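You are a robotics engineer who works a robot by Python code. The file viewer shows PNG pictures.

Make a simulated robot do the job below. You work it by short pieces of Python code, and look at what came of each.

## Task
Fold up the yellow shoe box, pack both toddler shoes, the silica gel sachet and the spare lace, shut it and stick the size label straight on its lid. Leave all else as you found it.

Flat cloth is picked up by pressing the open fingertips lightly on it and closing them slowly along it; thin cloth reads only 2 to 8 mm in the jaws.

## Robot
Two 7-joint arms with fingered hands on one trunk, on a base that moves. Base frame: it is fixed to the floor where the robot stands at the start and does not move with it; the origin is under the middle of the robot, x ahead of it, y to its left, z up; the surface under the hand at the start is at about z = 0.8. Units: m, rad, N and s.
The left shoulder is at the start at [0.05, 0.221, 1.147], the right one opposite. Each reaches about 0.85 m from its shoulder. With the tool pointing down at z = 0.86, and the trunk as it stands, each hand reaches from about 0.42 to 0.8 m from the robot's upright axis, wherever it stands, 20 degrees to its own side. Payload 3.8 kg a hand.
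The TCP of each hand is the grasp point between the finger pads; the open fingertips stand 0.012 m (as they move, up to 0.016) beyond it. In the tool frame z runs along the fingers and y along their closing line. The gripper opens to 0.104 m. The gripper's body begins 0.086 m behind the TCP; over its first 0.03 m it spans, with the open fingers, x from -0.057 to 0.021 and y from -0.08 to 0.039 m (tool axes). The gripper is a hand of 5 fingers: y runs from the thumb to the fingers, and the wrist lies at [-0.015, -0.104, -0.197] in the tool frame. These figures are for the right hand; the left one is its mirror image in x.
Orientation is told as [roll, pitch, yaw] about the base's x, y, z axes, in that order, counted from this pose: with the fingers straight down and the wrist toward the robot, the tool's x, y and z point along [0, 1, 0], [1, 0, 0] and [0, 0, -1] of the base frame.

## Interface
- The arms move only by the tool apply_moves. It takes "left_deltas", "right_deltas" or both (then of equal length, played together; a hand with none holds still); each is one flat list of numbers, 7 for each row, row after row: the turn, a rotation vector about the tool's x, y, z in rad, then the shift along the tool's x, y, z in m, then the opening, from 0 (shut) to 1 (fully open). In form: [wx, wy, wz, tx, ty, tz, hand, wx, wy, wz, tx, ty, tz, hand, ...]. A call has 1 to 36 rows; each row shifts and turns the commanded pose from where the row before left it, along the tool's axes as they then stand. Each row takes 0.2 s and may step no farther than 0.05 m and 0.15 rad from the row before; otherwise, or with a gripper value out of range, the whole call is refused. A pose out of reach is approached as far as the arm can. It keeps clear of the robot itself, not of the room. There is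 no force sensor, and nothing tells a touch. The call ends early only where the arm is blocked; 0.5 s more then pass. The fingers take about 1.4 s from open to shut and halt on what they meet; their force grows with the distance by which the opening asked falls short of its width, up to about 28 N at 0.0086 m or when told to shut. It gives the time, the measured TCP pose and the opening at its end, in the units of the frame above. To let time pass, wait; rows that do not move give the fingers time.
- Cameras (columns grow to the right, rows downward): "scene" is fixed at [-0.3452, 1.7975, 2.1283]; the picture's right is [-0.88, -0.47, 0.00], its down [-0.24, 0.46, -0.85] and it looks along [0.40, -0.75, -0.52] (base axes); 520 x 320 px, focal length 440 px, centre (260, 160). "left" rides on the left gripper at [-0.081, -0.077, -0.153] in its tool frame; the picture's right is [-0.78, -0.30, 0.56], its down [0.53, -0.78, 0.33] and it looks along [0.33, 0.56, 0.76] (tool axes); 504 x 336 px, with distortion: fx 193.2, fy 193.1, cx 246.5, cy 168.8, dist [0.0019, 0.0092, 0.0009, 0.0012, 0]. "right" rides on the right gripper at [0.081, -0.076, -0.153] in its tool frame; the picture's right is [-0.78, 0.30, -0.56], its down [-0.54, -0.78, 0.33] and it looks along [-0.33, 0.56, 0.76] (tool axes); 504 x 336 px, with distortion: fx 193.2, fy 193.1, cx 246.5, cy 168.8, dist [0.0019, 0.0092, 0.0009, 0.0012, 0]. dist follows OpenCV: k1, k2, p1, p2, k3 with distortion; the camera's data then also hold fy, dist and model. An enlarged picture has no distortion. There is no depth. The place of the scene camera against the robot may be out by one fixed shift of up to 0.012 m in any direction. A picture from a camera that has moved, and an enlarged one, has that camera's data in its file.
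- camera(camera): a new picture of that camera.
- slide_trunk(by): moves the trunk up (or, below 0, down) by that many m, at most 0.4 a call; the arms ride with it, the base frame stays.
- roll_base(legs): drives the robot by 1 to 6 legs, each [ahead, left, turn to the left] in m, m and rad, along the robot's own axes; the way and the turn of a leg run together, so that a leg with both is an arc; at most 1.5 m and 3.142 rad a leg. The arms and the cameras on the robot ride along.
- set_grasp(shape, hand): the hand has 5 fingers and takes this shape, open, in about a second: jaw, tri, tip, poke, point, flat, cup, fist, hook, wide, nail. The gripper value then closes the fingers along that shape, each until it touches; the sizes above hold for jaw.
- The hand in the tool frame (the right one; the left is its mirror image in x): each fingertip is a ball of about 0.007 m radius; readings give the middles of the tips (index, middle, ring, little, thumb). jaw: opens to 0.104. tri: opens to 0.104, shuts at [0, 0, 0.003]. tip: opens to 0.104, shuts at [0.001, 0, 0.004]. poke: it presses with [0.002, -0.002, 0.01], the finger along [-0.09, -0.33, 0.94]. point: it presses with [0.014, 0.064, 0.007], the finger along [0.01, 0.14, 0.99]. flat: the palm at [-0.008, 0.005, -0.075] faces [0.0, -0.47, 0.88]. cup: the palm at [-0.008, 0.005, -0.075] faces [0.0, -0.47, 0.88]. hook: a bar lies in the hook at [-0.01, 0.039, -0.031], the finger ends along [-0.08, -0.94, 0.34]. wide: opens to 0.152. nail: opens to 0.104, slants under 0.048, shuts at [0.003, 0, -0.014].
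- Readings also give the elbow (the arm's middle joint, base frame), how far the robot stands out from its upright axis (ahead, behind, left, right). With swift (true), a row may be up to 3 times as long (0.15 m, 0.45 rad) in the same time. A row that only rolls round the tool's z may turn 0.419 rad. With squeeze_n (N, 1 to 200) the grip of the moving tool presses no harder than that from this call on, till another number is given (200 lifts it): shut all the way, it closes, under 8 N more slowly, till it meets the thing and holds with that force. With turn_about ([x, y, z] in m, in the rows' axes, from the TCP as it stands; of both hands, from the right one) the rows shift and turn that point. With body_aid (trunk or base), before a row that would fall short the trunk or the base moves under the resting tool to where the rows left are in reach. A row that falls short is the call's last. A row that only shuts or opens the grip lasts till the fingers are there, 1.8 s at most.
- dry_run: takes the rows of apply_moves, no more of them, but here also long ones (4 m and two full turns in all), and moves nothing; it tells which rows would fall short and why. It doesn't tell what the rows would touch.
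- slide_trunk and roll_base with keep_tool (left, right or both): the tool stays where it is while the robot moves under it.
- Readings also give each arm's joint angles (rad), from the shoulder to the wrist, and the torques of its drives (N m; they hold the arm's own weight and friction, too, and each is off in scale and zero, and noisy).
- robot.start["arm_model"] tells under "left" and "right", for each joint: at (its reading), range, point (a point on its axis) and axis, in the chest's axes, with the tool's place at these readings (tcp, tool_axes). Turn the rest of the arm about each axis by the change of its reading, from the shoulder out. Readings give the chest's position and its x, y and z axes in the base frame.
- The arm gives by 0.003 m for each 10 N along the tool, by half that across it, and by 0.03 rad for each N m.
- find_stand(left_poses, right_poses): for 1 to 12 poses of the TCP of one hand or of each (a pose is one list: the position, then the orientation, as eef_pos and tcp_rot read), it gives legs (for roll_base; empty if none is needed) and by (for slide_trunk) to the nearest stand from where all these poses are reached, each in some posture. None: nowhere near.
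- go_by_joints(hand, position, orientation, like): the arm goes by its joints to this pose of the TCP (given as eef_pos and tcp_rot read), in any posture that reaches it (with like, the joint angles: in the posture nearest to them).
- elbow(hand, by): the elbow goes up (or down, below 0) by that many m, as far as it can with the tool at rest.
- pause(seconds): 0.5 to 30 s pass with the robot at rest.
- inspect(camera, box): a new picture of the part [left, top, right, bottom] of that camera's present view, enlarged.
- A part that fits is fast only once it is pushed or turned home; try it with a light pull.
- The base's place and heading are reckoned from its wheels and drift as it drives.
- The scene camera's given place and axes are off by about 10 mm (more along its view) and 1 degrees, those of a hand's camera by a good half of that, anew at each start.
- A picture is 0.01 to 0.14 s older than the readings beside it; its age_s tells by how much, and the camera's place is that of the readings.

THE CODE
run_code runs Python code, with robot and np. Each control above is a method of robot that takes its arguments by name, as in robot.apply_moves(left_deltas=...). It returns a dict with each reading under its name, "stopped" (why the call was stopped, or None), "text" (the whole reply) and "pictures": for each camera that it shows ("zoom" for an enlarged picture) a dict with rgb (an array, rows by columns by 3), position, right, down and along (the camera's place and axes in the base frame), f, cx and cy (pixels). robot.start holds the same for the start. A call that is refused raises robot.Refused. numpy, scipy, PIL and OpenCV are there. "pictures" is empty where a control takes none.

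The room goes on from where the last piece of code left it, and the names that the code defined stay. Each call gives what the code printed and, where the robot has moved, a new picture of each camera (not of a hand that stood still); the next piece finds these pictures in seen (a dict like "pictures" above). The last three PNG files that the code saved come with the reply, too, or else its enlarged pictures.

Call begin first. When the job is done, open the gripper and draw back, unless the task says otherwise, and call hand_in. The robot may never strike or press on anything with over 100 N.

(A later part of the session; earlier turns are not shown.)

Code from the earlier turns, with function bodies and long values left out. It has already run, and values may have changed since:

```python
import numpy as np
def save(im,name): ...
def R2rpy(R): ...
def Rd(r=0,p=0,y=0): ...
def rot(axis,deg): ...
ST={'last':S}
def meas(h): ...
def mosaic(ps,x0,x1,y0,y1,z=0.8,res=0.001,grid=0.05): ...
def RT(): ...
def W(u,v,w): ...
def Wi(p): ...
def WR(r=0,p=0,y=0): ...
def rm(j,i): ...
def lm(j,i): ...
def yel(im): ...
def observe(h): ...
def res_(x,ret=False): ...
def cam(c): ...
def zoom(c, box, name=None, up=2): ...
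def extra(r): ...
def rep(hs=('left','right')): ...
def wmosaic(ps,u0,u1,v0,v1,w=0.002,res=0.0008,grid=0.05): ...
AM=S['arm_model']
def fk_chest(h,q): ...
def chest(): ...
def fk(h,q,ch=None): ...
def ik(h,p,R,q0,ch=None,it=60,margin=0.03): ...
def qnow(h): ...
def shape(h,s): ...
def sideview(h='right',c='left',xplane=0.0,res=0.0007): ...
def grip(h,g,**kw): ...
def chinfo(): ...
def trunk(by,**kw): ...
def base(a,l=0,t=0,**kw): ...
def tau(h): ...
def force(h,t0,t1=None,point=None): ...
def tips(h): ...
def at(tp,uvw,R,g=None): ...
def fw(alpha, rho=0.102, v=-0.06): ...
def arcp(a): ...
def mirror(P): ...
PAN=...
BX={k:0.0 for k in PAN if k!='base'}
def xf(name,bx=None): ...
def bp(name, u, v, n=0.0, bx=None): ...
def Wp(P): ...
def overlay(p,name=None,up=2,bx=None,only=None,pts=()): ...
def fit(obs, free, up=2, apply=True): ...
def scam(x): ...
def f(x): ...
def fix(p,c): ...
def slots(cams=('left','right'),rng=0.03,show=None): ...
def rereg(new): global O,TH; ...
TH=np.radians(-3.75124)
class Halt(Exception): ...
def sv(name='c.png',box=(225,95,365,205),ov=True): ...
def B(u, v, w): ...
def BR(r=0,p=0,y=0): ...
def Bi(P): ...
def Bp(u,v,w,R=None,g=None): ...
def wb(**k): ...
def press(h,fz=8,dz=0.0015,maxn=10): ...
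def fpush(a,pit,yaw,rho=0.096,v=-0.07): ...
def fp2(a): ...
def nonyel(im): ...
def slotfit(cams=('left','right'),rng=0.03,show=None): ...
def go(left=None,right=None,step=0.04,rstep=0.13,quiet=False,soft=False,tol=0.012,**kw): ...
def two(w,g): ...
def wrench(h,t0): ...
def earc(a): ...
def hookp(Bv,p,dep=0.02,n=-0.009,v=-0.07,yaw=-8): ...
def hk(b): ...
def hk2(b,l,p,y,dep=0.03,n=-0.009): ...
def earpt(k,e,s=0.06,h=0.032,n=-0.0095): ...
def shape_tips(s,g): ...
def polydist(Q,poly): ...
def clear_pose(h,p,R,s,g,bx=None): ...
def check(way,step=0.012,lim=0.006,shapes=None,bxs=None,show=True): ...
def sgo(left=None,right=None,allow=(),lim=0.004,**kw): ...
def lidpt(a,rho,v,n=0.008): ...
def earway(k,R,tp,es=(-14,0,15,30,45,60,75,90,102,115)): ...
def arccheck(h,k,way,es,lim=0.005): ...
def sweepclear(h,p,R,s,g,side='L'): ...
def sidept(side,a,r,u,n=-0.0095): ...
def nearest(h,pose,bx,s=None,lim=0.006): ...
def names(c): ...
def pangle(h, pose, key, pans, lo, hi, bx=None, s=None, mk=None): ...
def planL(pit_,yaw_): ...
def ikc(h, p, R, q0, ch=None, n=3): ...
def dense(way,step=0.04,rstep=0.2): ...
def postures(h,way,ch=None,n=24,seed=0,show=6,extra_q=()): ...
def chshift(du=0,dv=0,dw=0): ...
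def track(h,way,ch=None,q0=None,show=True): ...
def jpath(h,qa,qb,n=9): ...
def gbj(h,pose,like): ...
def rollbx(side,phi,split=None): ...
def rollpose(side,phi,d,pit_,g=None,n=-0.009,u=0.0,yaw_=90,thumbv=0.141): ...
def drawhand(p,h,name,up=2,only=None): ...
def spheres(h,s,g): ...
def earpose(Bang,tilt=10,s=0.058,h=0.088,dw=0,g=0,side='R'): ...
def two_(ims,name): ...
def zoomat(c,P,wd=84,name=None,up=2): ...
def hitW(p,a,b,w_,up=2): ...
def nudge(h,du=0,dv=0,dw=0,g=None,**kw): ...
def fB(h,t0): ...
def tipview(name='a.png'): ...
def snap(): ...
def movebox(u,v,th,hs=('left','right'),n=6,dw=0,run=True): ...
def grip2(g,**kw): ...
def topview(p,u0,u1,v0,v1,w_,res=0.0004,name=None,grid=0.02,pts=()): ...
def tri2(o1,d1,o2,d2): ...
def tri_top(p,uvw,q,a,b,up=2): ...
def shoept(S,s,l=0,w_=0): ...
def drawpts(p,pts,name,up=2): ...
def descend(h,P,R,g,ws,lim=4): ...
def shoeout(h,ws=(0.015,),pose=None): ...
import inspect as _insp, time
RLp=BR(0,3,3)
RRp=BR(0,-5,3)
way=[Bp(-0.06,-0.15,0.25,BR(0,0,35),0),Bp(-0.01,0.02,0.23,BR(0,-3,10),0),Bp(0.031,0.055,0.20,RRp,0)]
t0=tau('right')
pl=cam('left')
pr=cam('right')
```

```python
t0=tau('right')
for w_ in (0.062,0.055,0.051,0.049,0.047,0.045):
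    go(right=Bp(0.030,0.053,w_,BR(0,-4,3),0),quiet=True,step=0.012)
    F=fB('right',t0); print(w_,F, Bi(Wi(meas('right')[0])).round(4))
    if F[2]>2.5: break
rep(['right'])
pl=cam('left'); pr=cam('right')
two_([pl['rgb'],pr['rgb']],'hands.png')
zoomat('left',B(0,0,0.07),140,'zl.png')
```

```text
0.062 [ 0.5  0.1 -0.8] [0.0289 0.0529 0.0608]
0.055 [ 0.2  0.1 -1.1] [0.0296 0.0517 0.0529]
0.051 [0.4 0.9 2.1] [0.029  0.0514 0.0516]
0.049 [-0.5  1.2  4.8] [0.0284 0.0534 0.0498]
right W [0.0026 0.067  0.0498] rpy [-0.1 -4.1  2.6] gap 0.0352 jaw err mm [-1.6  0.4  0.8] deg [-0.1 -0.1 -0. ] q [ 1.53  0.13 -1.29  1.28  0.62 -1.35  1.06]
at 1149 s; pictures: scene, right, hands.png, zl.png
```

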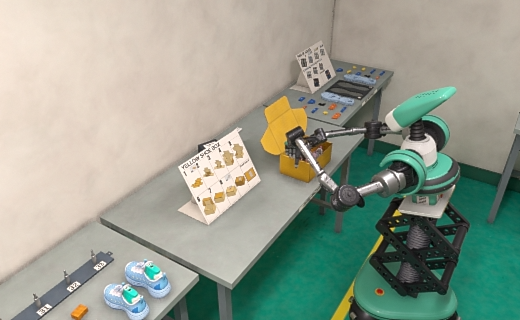

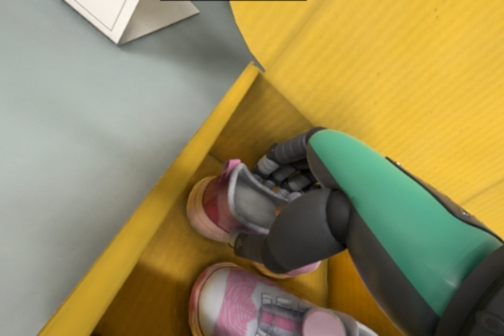

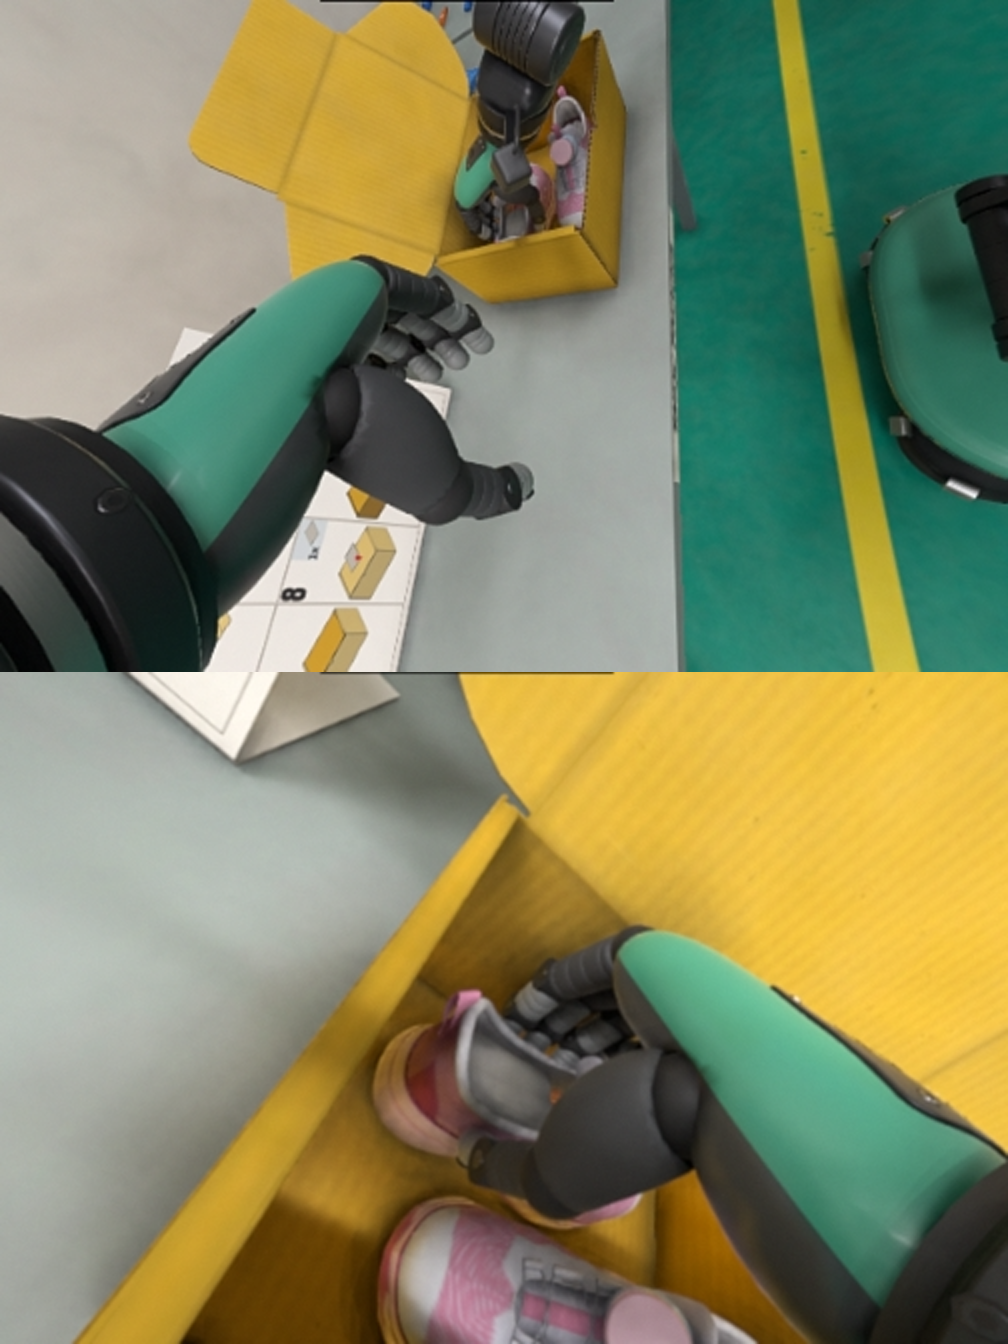

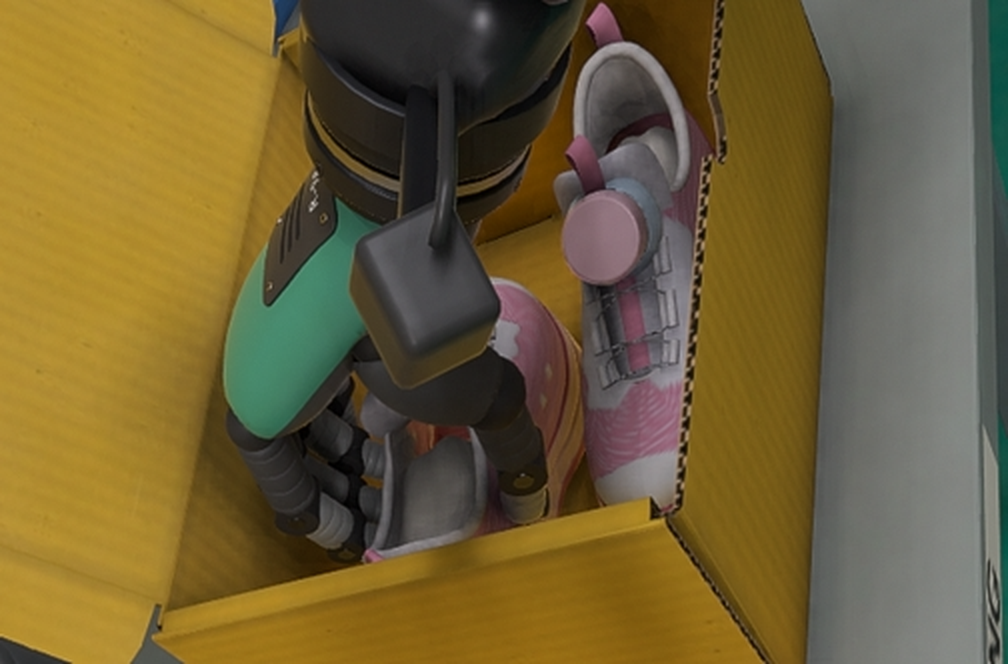

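```python
RRp=BR(0,-4,3)
go(right=Bp(0.030,0.053,0.0475,RRp,0),quiet=True); print(fB('right',t0))
grip('right',0.44); grip('right',0.53); rep(['right'])
t0=tau('right')
for w_ in (0.06,0.08,0.10,0.125,0.16):
    go(right=Bp(0.029,0.053,w_,RRp,0.53),quiet=True,step=0.012)
    F=fB('right',t0); print(w_,F)
    if F[2]<-3: break
rep(['right'])
pl=cam('left'); pr=cam('right')
two_([pl['rgb'],pr['rgb']],'hands.png')
zoomat('left',B(0,0,0.07),140,'zl.png')
```

```text
[-1.8  0.8  7.9]
right W [0.003  0.0659 0.0464] rpy [ 0.2 -4.2  2.4] gap 0.0581 jaw err mm [-1.3 -0.7 -1.1] deg [ 0.2 -0.2 -0.2] q [ 1.52  0.13 -1.29  1.29  0.61 -1.35  1.06]
0.06 [ 0.6 -0.3 -0.1]
0.08 [0.2 0.2 0.4]
0.1 [ 0.4 -0.   1.1]
0.125 [-0.6 -0.5  1.4]
0.16 [0.2 0.2 0.6]
right W [0.0027 0.0671 0.1586] rpy [ 0.1 -4.3  2.5] gap 0.0557 jaw err mm [-0.5  0.5 -1.4] deg [ 0.1 -0.3 -0.1] q [ 1.69  0.09 -1.18  1.26  0.73 -1.5   0.97]
at 1156 s; pictures: scene, right, hands.png, zl.png
```

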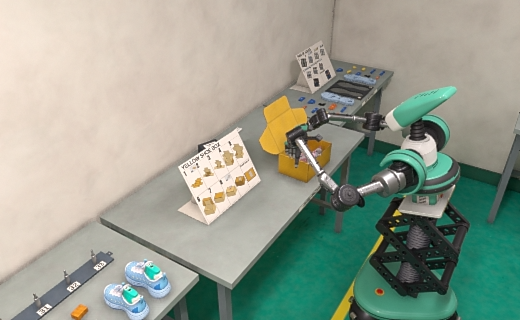

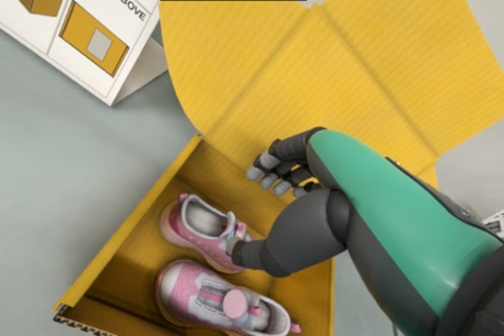

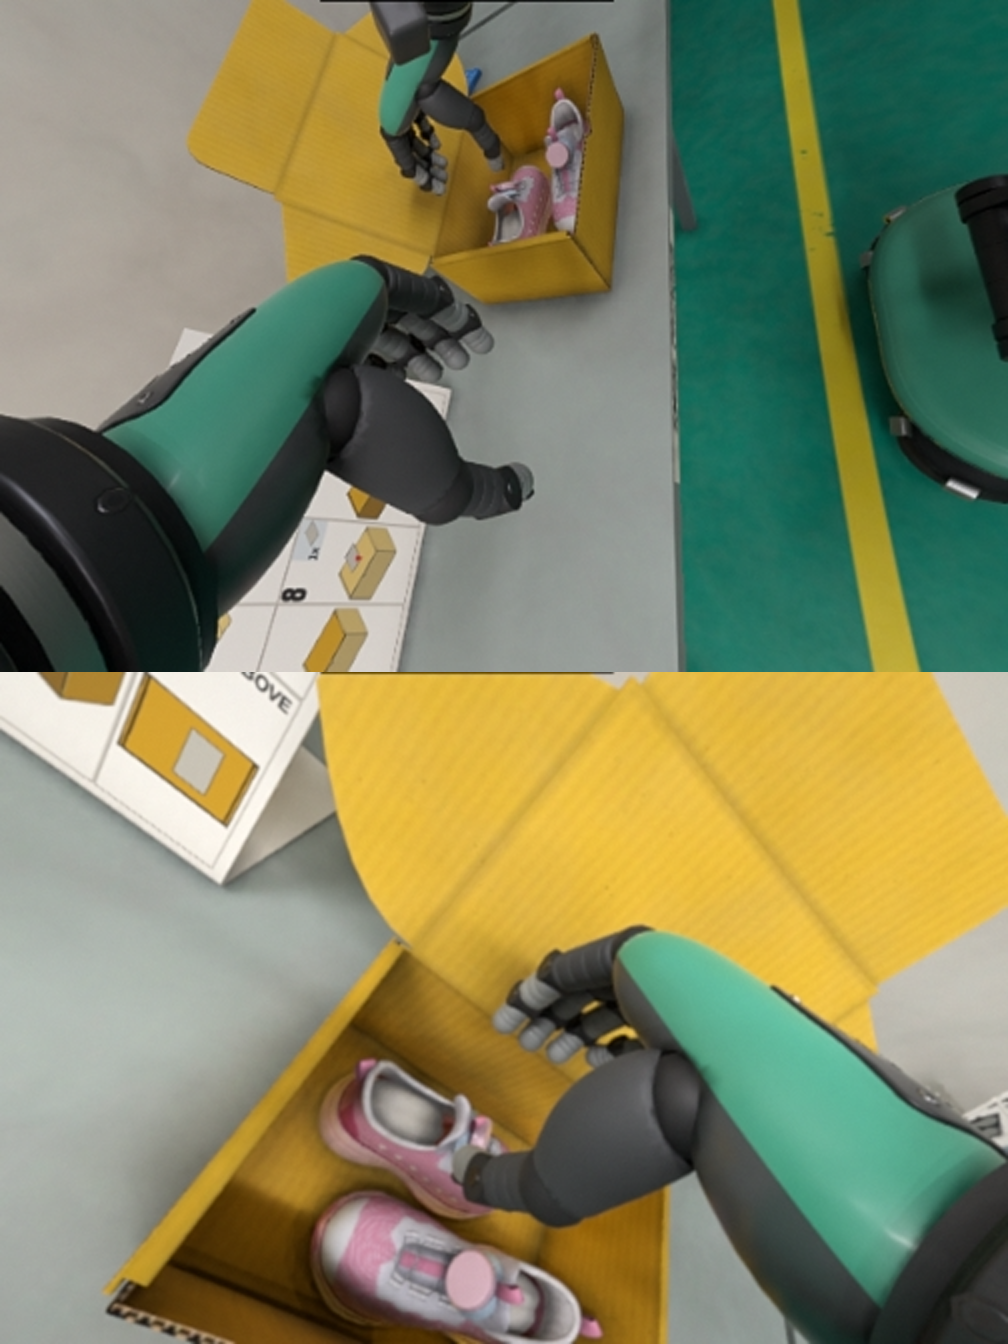

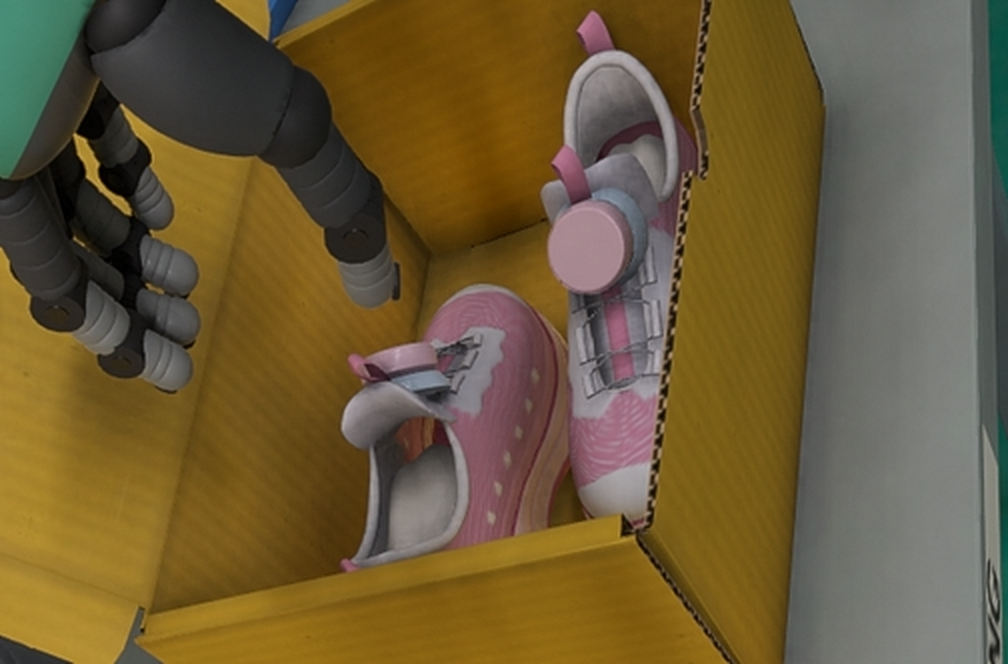

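```python
sgo(right=[Bp(0.02,0.04,0.21,RRp,0.53),Bp(-0.04,-0.12,0.25,BR(0,0,20),0.53),Wp(0.0,-0.33,0.27,WR(0,-15,25),0.8)])
print(ST['last']['text'][:2500])
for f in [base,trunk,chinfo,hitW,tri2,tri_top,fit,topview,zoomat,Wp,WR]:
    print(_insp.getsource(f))
pl=cam('left'); pr=cam('right')
two_([pl['rgb'],pr['rgb']],'hands.png')
```

```text
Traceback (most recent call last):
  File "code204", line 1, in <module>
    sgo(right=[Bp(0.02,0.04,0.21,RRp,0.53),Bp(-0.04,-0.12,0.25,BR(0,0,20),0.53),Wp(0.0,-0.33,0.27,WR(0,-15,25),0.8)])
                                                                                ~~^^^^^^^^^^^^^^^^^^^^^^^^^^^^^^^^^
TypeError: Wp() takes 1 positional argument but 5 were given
at 1156 s; pictures: none, as the robot has not moved
```

```python
def Wq(u,v,w,R=None,g=None): return (W(u,v,w),R,g)
sgo(right=[Bp(0.02,0.04,0.21,RRp,0.53),Bp(-0.04,-0.12,0.25,BR(0,0,20),0.53),Wq(0.0,-0.33,0.27,WR(0,-15,10),0.8)])
print(ST['last']['text'][:2500])
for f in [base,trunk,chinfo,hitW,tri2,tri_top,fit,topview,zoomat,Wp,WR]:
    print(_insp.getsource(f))
pl=cam('left'); pr=cam('right')
two_([pl['rgb'],pr['rgb']],'hands.png')
```

```text
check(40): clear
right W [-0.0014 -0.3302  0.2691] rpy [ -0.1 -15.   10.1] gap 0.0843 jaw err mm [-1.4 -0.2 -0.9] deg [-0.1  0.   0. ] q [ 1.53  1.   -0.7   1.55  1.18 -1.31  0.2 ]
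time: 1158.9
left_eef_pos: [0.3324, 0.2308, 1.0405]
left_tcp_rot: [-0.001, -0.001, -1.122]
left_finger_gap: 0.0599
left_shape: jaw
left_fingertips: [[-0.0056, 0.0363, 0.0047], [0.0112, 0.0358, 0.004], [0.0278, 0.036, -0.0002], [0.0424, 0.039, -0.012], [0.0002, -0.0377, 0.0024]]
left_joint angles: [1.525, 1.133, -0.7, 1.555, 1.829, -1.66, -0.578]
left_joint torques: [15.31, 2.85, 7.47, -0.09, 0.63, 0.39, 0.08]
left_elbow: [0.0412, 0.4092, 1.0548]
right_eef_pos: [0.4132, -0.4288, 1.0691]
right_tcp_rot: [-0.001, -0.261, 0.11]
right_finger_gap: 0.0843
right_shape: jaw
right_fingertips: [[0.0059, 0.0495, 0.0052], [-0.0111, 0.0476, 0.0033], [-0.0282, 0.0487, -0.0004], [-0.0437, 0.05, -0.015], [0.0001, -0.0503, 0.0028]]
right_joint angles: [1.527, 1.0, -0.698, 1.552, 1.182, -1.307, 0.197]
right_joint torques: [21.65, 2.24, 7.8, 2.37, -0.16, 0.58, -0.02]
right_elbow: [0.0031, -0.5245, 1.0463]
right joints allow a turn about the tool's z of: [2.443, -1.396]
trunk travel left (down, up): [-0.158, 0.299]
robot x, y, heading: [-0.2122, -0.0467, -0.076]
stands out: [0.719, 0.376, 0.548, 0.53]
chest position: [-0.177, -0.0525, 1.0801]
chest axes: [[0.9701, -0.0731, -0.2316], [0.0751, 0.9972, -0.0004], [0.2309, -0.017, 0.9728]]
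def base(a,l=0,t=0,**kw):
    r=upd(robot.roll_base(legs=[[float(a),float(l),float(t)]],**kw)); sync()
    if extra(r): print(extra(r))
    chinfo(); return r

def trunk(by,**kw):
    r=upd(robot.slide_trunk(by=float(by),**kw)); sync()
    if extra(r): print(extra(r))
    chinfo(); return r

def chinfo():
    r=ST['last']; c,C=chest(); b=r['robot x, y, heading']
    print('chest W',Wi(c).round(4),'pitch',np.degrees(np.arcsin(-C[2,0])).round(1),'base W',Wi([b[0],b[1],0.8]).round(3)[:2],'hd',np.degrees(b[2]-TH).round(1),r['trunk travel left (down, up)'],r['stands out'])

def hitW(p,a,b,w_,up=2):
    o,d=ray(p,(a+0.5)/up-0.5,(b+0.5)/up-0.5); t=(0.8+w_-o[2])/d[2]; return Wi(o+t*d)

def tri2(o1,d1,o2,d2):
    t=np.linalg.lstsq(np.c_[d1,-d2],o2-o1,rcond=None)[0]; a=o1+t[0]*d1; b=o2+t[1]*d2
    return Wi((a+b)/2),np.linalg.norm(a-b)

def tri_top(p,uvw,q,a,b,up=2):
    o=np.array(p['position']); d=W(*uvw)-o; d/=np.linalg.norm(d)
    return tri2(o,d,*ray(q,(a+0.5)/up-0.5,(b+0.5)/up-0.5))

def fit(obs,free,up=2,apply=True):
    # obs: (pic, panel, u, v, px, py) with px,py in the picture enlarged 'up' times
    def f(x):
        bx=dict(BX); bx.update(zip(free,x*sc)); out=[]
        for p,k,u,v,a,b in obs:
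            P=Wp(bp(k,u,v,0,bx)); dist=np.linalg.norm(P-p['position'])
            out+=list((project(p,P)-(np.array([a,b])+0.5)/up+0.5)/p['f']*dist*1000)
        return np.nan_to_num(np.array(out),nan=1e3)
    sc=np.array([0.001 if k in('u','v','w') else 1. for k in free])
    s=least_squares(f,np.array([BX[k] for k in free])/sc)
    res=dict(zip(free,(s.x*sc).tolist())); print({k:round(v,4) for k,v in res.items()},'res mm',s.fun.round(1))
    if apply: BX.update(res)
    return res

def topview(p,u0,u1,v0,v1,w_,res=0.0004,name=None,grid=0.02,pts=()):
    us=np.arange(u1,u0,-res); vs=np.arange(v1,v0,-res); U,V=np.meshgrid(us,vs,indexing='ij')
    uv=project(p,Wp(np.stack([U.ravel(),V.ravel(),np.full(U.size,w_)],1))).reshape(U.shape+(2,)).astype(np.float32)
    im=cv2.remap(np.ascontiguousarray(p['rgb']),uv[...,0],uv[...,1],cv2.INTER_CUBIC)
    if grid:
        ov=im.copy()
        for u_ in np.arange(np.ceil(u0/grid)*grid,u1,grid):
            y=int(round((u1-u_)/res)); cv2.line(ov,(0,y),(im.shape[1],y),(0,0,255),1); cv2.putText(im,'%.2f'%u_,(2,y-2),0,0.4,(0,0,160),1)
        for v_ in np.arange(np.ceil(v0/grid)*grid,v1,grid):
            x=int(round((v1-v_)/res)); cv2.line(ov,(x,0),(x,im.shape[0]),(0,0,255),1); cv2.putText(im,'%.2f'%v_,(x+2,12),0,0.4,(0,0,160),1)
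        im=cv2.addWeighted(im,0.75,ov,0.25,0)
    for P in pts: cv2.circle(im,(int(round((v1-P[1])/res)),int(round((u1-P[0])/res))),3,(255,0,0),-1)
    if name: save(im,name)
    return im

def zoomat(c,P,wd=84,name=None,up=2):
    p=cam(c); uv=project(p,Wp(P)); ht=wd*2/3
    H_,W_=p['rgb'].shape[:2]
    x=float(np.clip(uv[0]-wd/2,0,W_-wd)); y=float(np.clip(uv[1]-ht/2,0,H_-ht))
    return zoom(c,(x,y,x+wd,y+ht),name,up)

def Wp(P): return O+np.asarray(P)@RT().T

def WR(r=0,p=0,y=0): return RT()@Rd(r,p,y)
at 1159 s; pictures: scene, right, hands.png
```

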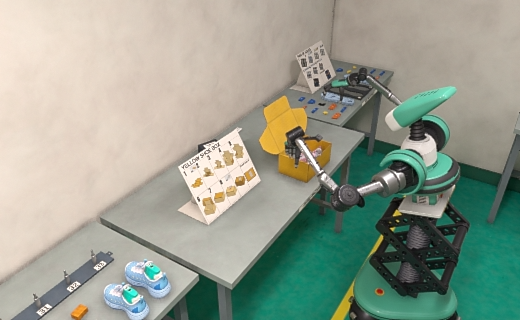

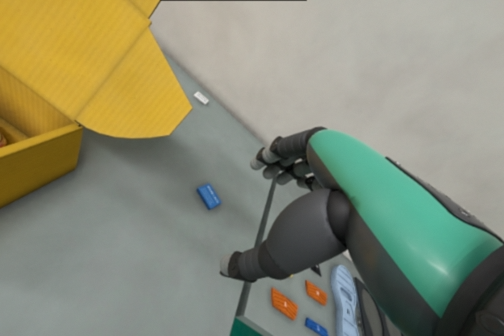

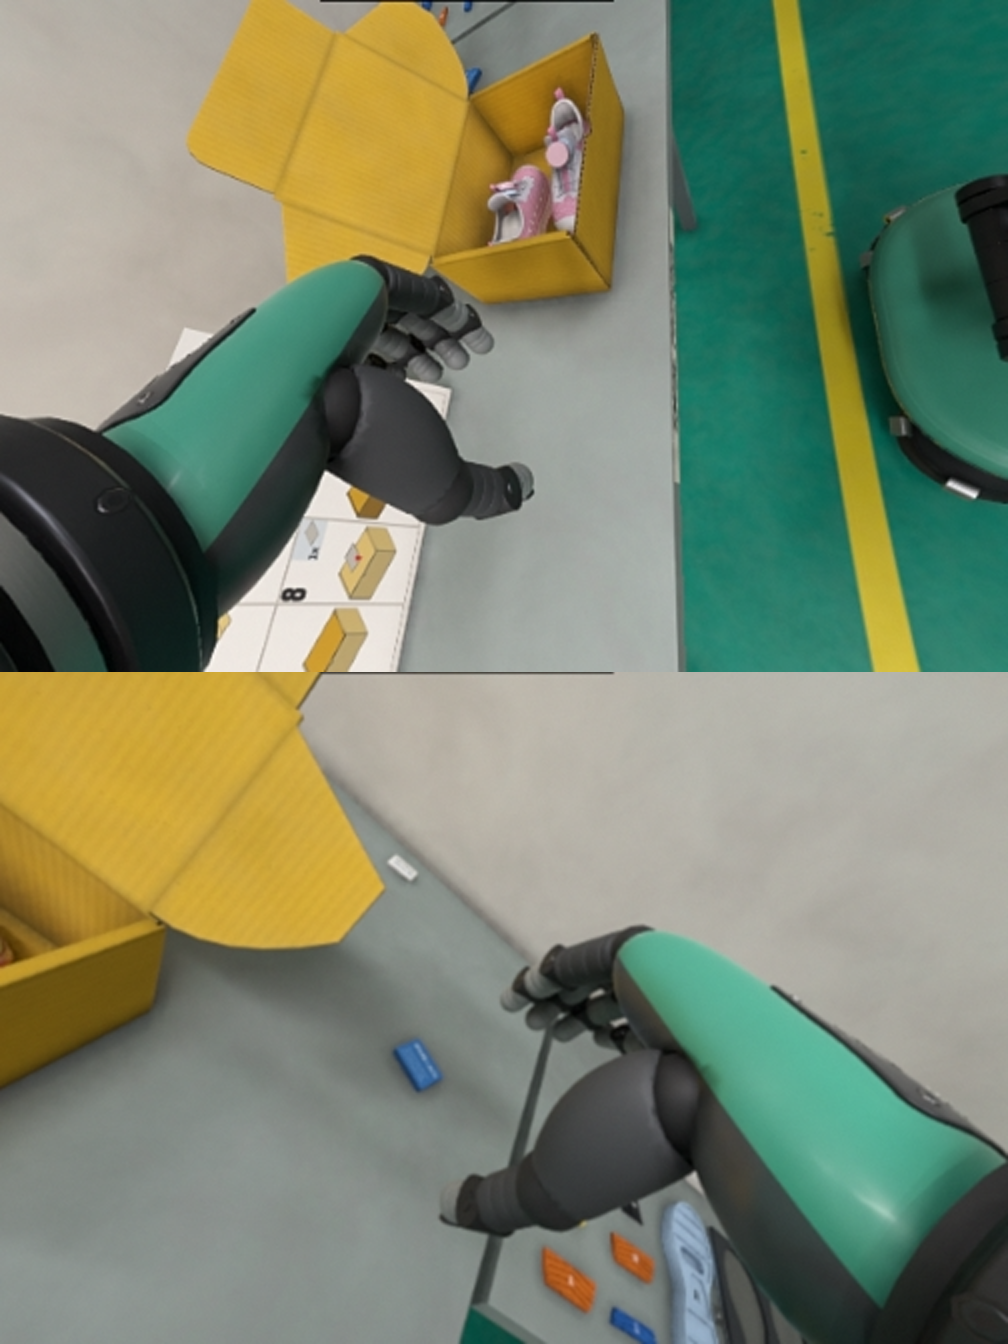

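```python
print(hitW(pr,402,868-672,0.005).round(3), hitW(pr,417,1064-672,0.012).round(3))
z1=zoomat('right',hitW(pr,402,868-672,0.005),50,'z1.png')
z2=zoomat('right',hitW(pr,417,1064-672,0.012),60,'z2.png')
a=topview(z1,0.44,0.60,-0.22,-0.04,0.005,0.0003); b=topview(z2,0.12,0.28,-0.42,-0.24,0.012,0.0003)
save(np.hstack([a,b]),'top.png')
```

```text
[ 0.527 -0.126  0.005] [ 0.192 -0.341  0.012]
at 1159 s; pictures: z1.png, z2.png, top.png
```

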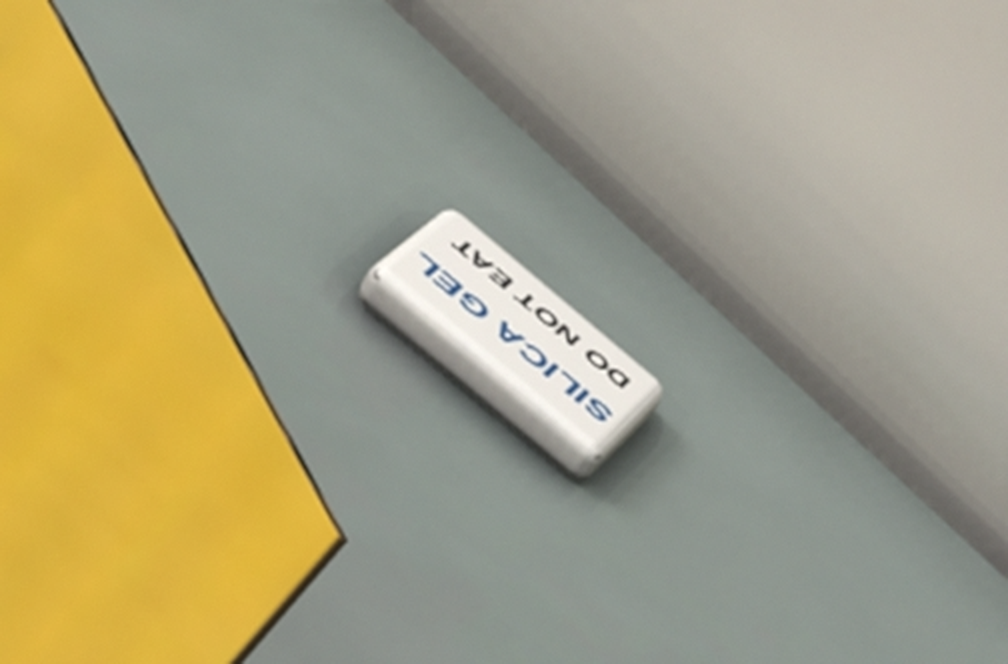

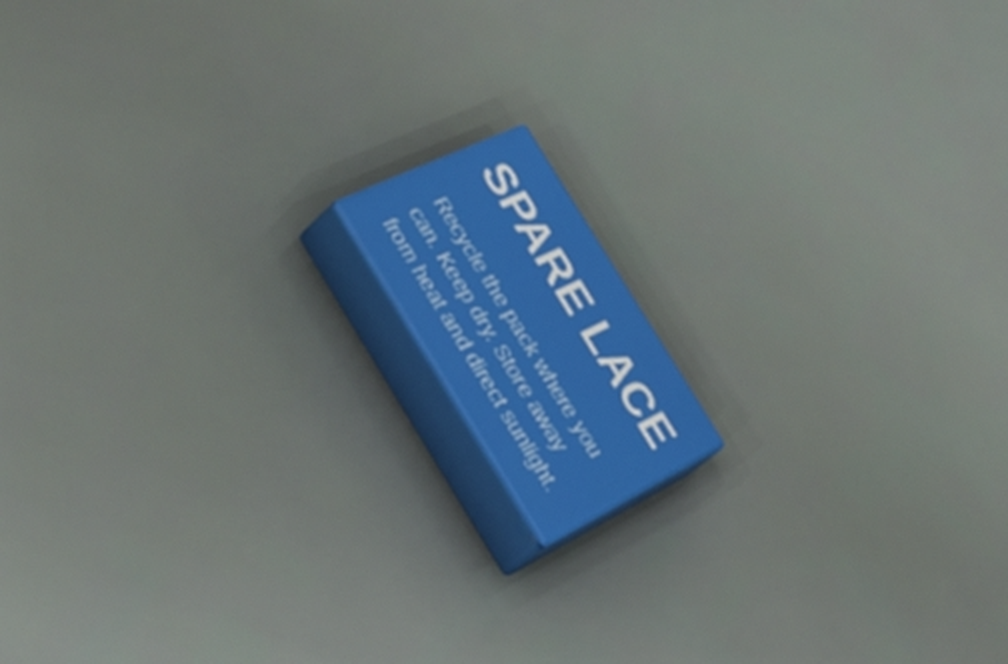

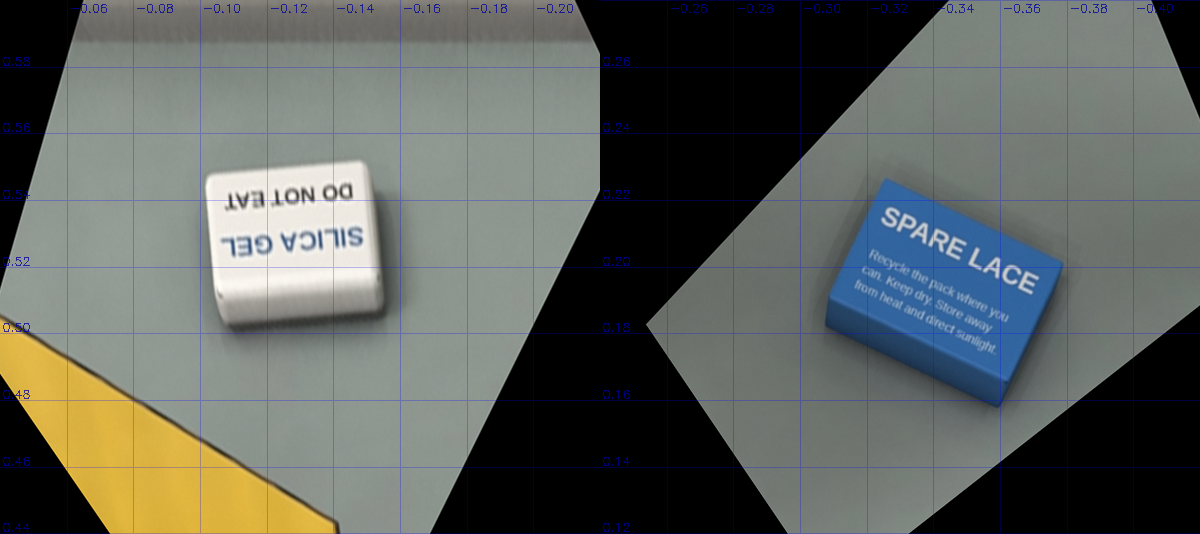

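```python
from scipy.spatial.transform import Rotation as _Ro
def pl6(pose): return [float(x) for x in pose[0]]+[float(x) for x in R2rpy(pose[1])]
def standW(legs):
    b=np.array(ST['last']['robot x, y, heading'],float)
    for a,l,t in legs:
        # straight or arc approx
        if abs(t)<1e-6: d=np.array([a,l])
        else: d=np.array([[np.sin(t),-(1-np.cos(t))],[1-np.cos(t),np.sin(t)]])@np.array([a,l])/t
        c,s=np.cos(b[2]),np.sin(b[2]); b[:2]+=np.array([[c,-s],[s,c]])@d; b[2]+=t
    return Wi([b[0],b[1],0.8])[:2].round(3),round(float(np.degrees(b[2]-TH)),1)
for h in('right','left'):
  for pit,yaw in ((0,5),(-20,5),(-35,5),(-50,5),(0,95),(0,-85)):
    r=robot.find_stand(**{h+'_poses':[pl6(Wq(0.527,-0.128,0.012,WR(0,pit,yaw))),pl6(Wq(0.51,-0.128,0.06,WR(0,pit,yaw)))]})
    print(h,pit,yaw,r['text'][:260].replace('\n',' | '), standW(r['legs']) if r.get('legs') else None)
```

```text
right 0 5 legs: [[0.3, -0.075, 0.0], [0.0, 0.0, 1.047]] | by: 0.0 (array([-0.351, -0.068]), 59.4)
right -20 5 legs: [[0.3, -0.075, 0.0], [0.0, 0.0, 1.047]] | by: 0.0 (array([-0.351, -0.068]), 59.4)
right -35 5 legs: [[0.3, 0.0, 0.0], [0.0, 0.0, 1.047]] | by: 0.0 (array([-0.35 ,  0.007]), 59.4)
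right -50 5 legs: [[0.225, -0.075, 0.0], [0.0, 0.0, 1.047]] | by: -0.1 (array([-0.426, -0.067]), 59.4)
right 0 95 legs: None | by: None None
right 0 -85 legs: None | by: None None
left 0 5 legs: [[0.3, -0.15, 0.0], [0.0, 0.0, -1.047]] | by: 0.0 (array([-0.352, -0.143]), -60.6)
left -20 5 legs: [[0.3, -0.15, 0.0], [0.0, 0.0, -1.047]] | by: 0.0 (array([-0.352, -0.143]), -60.6)
left -35 5 legs: [[0.3, -0.075, 0.0], [0.0, 0.0, -1.047]] | by: 0.0 (array([-0.351, -0.068]), -60.6)
left -50 5 legs: [[0.225, -0.075, 0.0], [0.0, 0.0, -1.047]] | by: -0.1 (array([-0.426, -0.067]), -60.6)
left 0 95 legs: None | by: None None
left 0 -85 legs: None | by: None None
at 1159 s; pictures: scene
```

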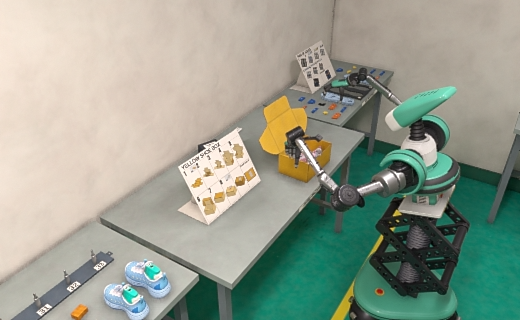

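```python
z=zoom('scene',(270,80,520,320),'zs.png',2)
b=ST['last']['robot x, y, heading']; bw=Wi([b[0],b[1],0.8]); print(bw)
pts=[]
for w_ in (-0.8,-0.6,-0.4,-0.2,-0.1,0,0.1,0.2):
    pts.append([bw[0],bw[1],w_])
for w_ in (-0.1,):
    for du in(-0.15,0.15):
        for dv in(-0.15,0.15): pts.append([bw[0]+du,bw[1]+dv,w_])
drawpts(z,pts,'zs2.png')
print(z['rgb'].shape)
```

```text
[-0.65045862  0.01011737  0.        ]
(320, 520, 3)
at 1159 s; pictures: zs.png, zs2.png
```

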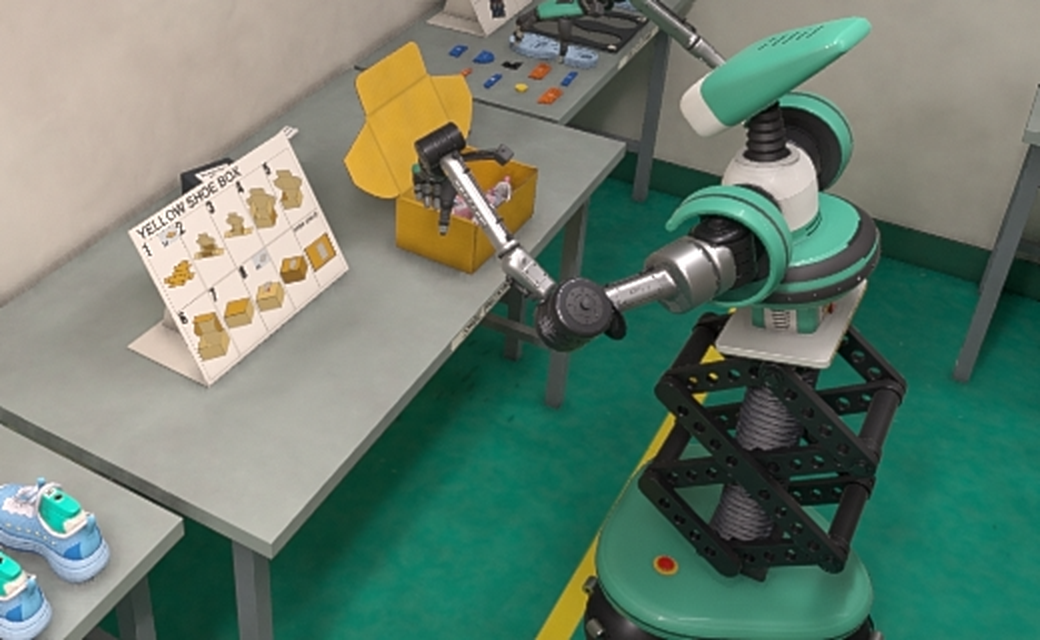

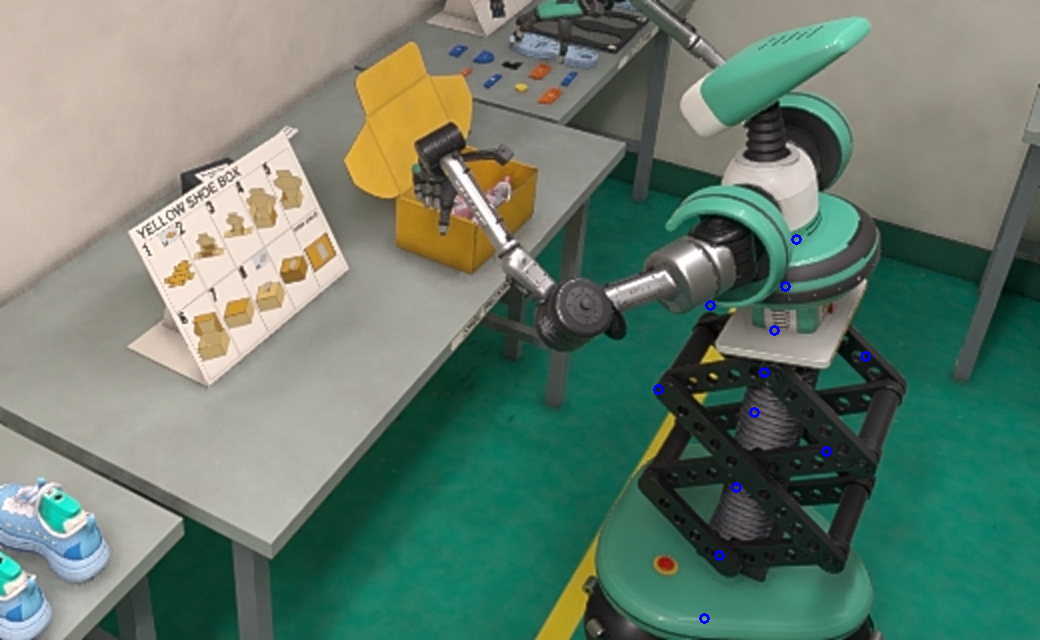

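```python
for nm,(a,b_) in dict(legFR=(555,405),legBR=(513,358),legN=(641,200),legR=(962,380)).items(): print(nm,hitW(z,a,b_,-0.8).round(3))
print('corner',hitW(z,626,143,0).round(3),hitW(z,272,545,0).round(3))
z2=zoom('scene',(330,200,520,320),'zs.png',2)
pts=[]
for r_ in (0.3,):
    for a in np.radians(np.arange(0,360,15)): pts.append([bw[0]+r_*np.cos(a),bw[1]+r_*np.sin(a),-0.5])
drawpts(z2,pts,'zs2.png')
pl=cam('left')
drawpts(pl,pts+[[p_[0],p_[1],-0.7] for p_ in pts],'pl.png')
```

```text
legFR [-0.092 -0.452 -0.8  ]
legBR [ 0.089 -0.57  -0.8  ]
legN [ 0.087 -1.569 -0.8  ]
legR [-0.998 -1.145 -0.8  ]
corner [-0.165 -0.51   0.   ] [-0.17   0.911  0.   ]
at 1159 s; pictures: zs.png, zs2.png, pl.png
```

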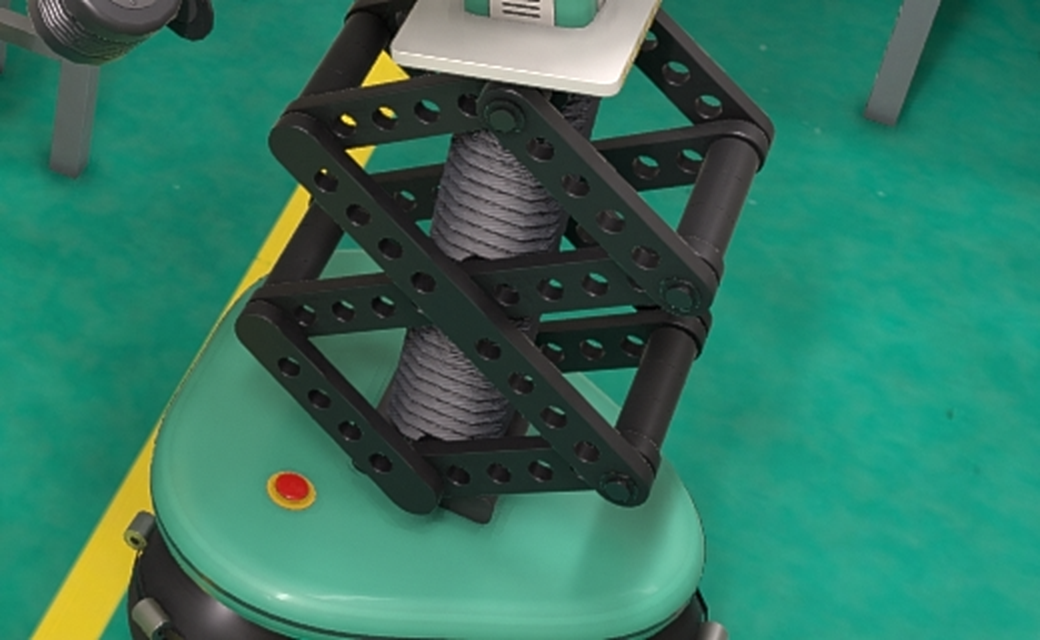

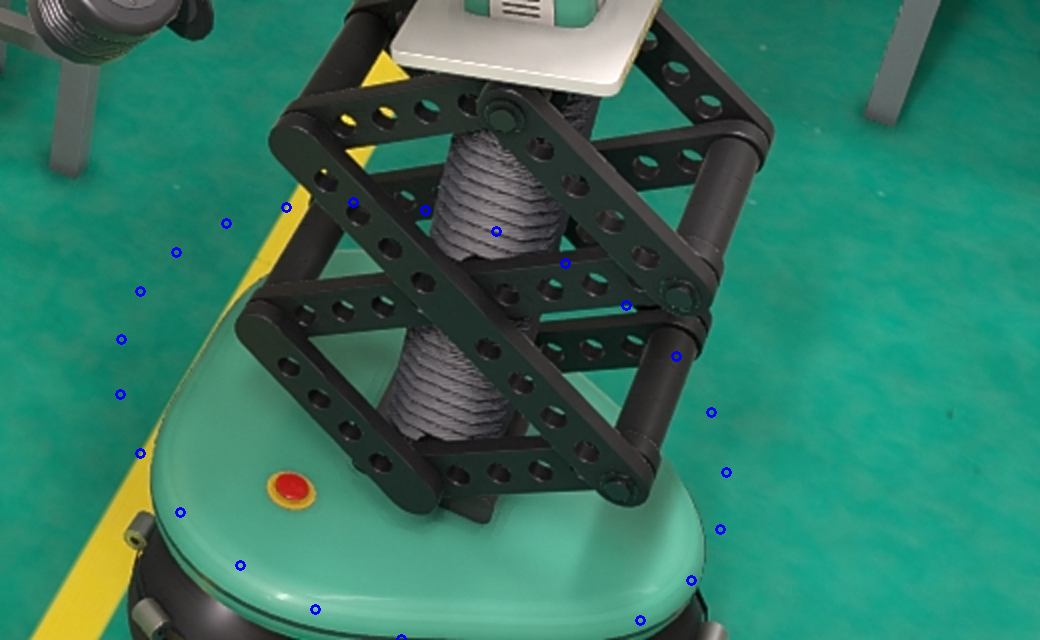

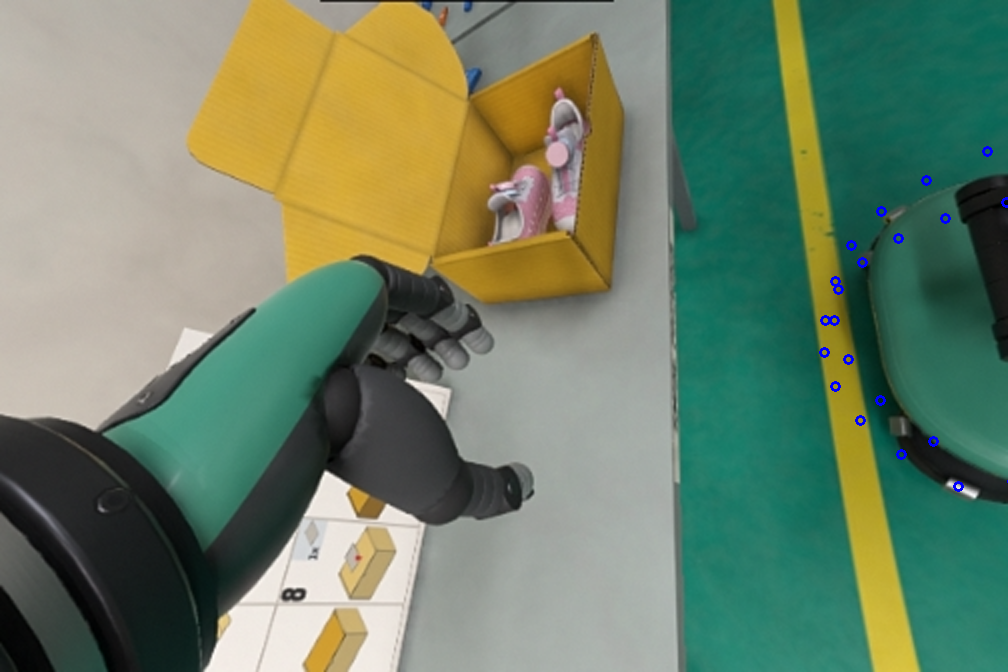

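```python
p_,R_,pts_,ax_=fk('right',qnow('right')); print(Wi(pts_).round(3)); print(np.array(AM['right']['range']).round(2))
print(PAN.keys())
```

```text
[[-0.578 -0.146  0.271]
 [-0.578 -0.215  0.271]
 [-0.534 -0.289  0.258]
 [-0.407 -0.452  0.246]
 [-0.315 -0.443  0.302]
 [-0.149 -0.371  0.433]
 [-0.106 -0.363  0.399]]
[[-1.15  2.97]
 [-0.4   2.57]
 [-2.57  2.57]
 [ 0.03  2.51]
 [-2.86  2.86]
 [-2.01  2.01]
 [-3.    3.  ]]
dict_keys(['base', 'F', 'eFL', 'eFR', 'B', 'eBL', 'eBR', 'lid', 'dL', 'dR', 'T', 'sL', 'sR', 'rL', 'rR', 'iL', 'iR'])
at 1159 s; pictures: none, as the robot has not moved
```

```python
def chest_at(u,v,hd,z):
    pit=np.radians(8.1+(1.1528-z)*72.6); x=0.0126+(1.1528-z)*0.316
    Rb=RT()@rot([0,0,1],hd); c=W(u,v,0)+Rb@np.array([x,0,z-0.8]); C=Rb@rot([0,1,0],np.degrees(pit))
    return c,C
print(chest_at(-0.65,0.01,-0.6,1.08)); print(chest())
def armclear(h,q,ch=None,bx=None,show=False):
    p,R,pts,axs=fk(h,q,ch); P=Wi(pts); S=[];r=[]
    for a,b,ra in ((1,3,0.055),(3,5,0.04),(5,6,0.045)):
        for t in np.linspace(0,1,9): S.append(P[a]*(1-t)+P[b]*t); r.append(ra)
    S+= [P[3],P[1]]; r+=[0.07,0.11]
    S=np.array(S); r=np.array(r); res={}
    for k in ('F','B','sL','sR','lid','dL','dR','T'):
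        Rk,t=xf(k,bx); res[k]=float((polydist((S-t)@Rk,PAN[k][3])-r).min())
    res['table']=float((np.hypot(np.maximum(-0.167-S[:,0],0),np.maximum(S[:,2],0))-r).min())
    Q=S-np.array([0.107,0.266,0]); e=np.array([0.53,0,0.848]); Q=np.stack([Q@e,Q[:,1],Q@np.array([-0.848,0,0.53])],1)
    res['card']=float((polydist(Q,[(0,0),(0.31,0),(0.31,0.42),(0,0.42)])-r).min())
    k=min(res,key=res.get); return res[k],k,P[3]
def leanR(lean,yaw): return RT()@rot([0,0,1],yaw-90)@rot([0,1,0],-lean)@Rd(0,0,90)
print(leanR(40,95).T@RT(), Wi(W(0.527,-0.128,0.01)+leanR(40,95)@np.array([-0.015,-0.104,-0.197])))
pl=cam('left'); pr=cam('right')
overlay(pl,'ol.png'); overlay(pr,'or.png')
```

```text
(array([-0.17624787, -0.04954848,  1.08      ]), array([[ 0.97003136,  0.07587049,  0.23083073],
       [-0.07380949,  0.99711768, -0.01756386],
       [-0.23149798,  0.        ,  0.97283539]]))
(array([-0.177 , -0.0525,  1.0801]), array([[ 9.701e-01,  7.510e-02,  2.309e-01],
       [-7.310e-02,  9.972e-01, -1.700e-02],
       [-2.316e-01, -4.000e-04,  9.728e-01]]))
[[-7.63129413e-01 -6.67651724e-02 -6.42787610e-01]
 [-8.71557427e-02  9.96194698e-01  1.42727521e-16]
 [ 6.40341609e-01  5.60226316e-02 -7.66044443e-01]] [ 0.42136384 -0.24163923  0.17055257]
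at 1159 s; pictures: ol.png, or.png
```

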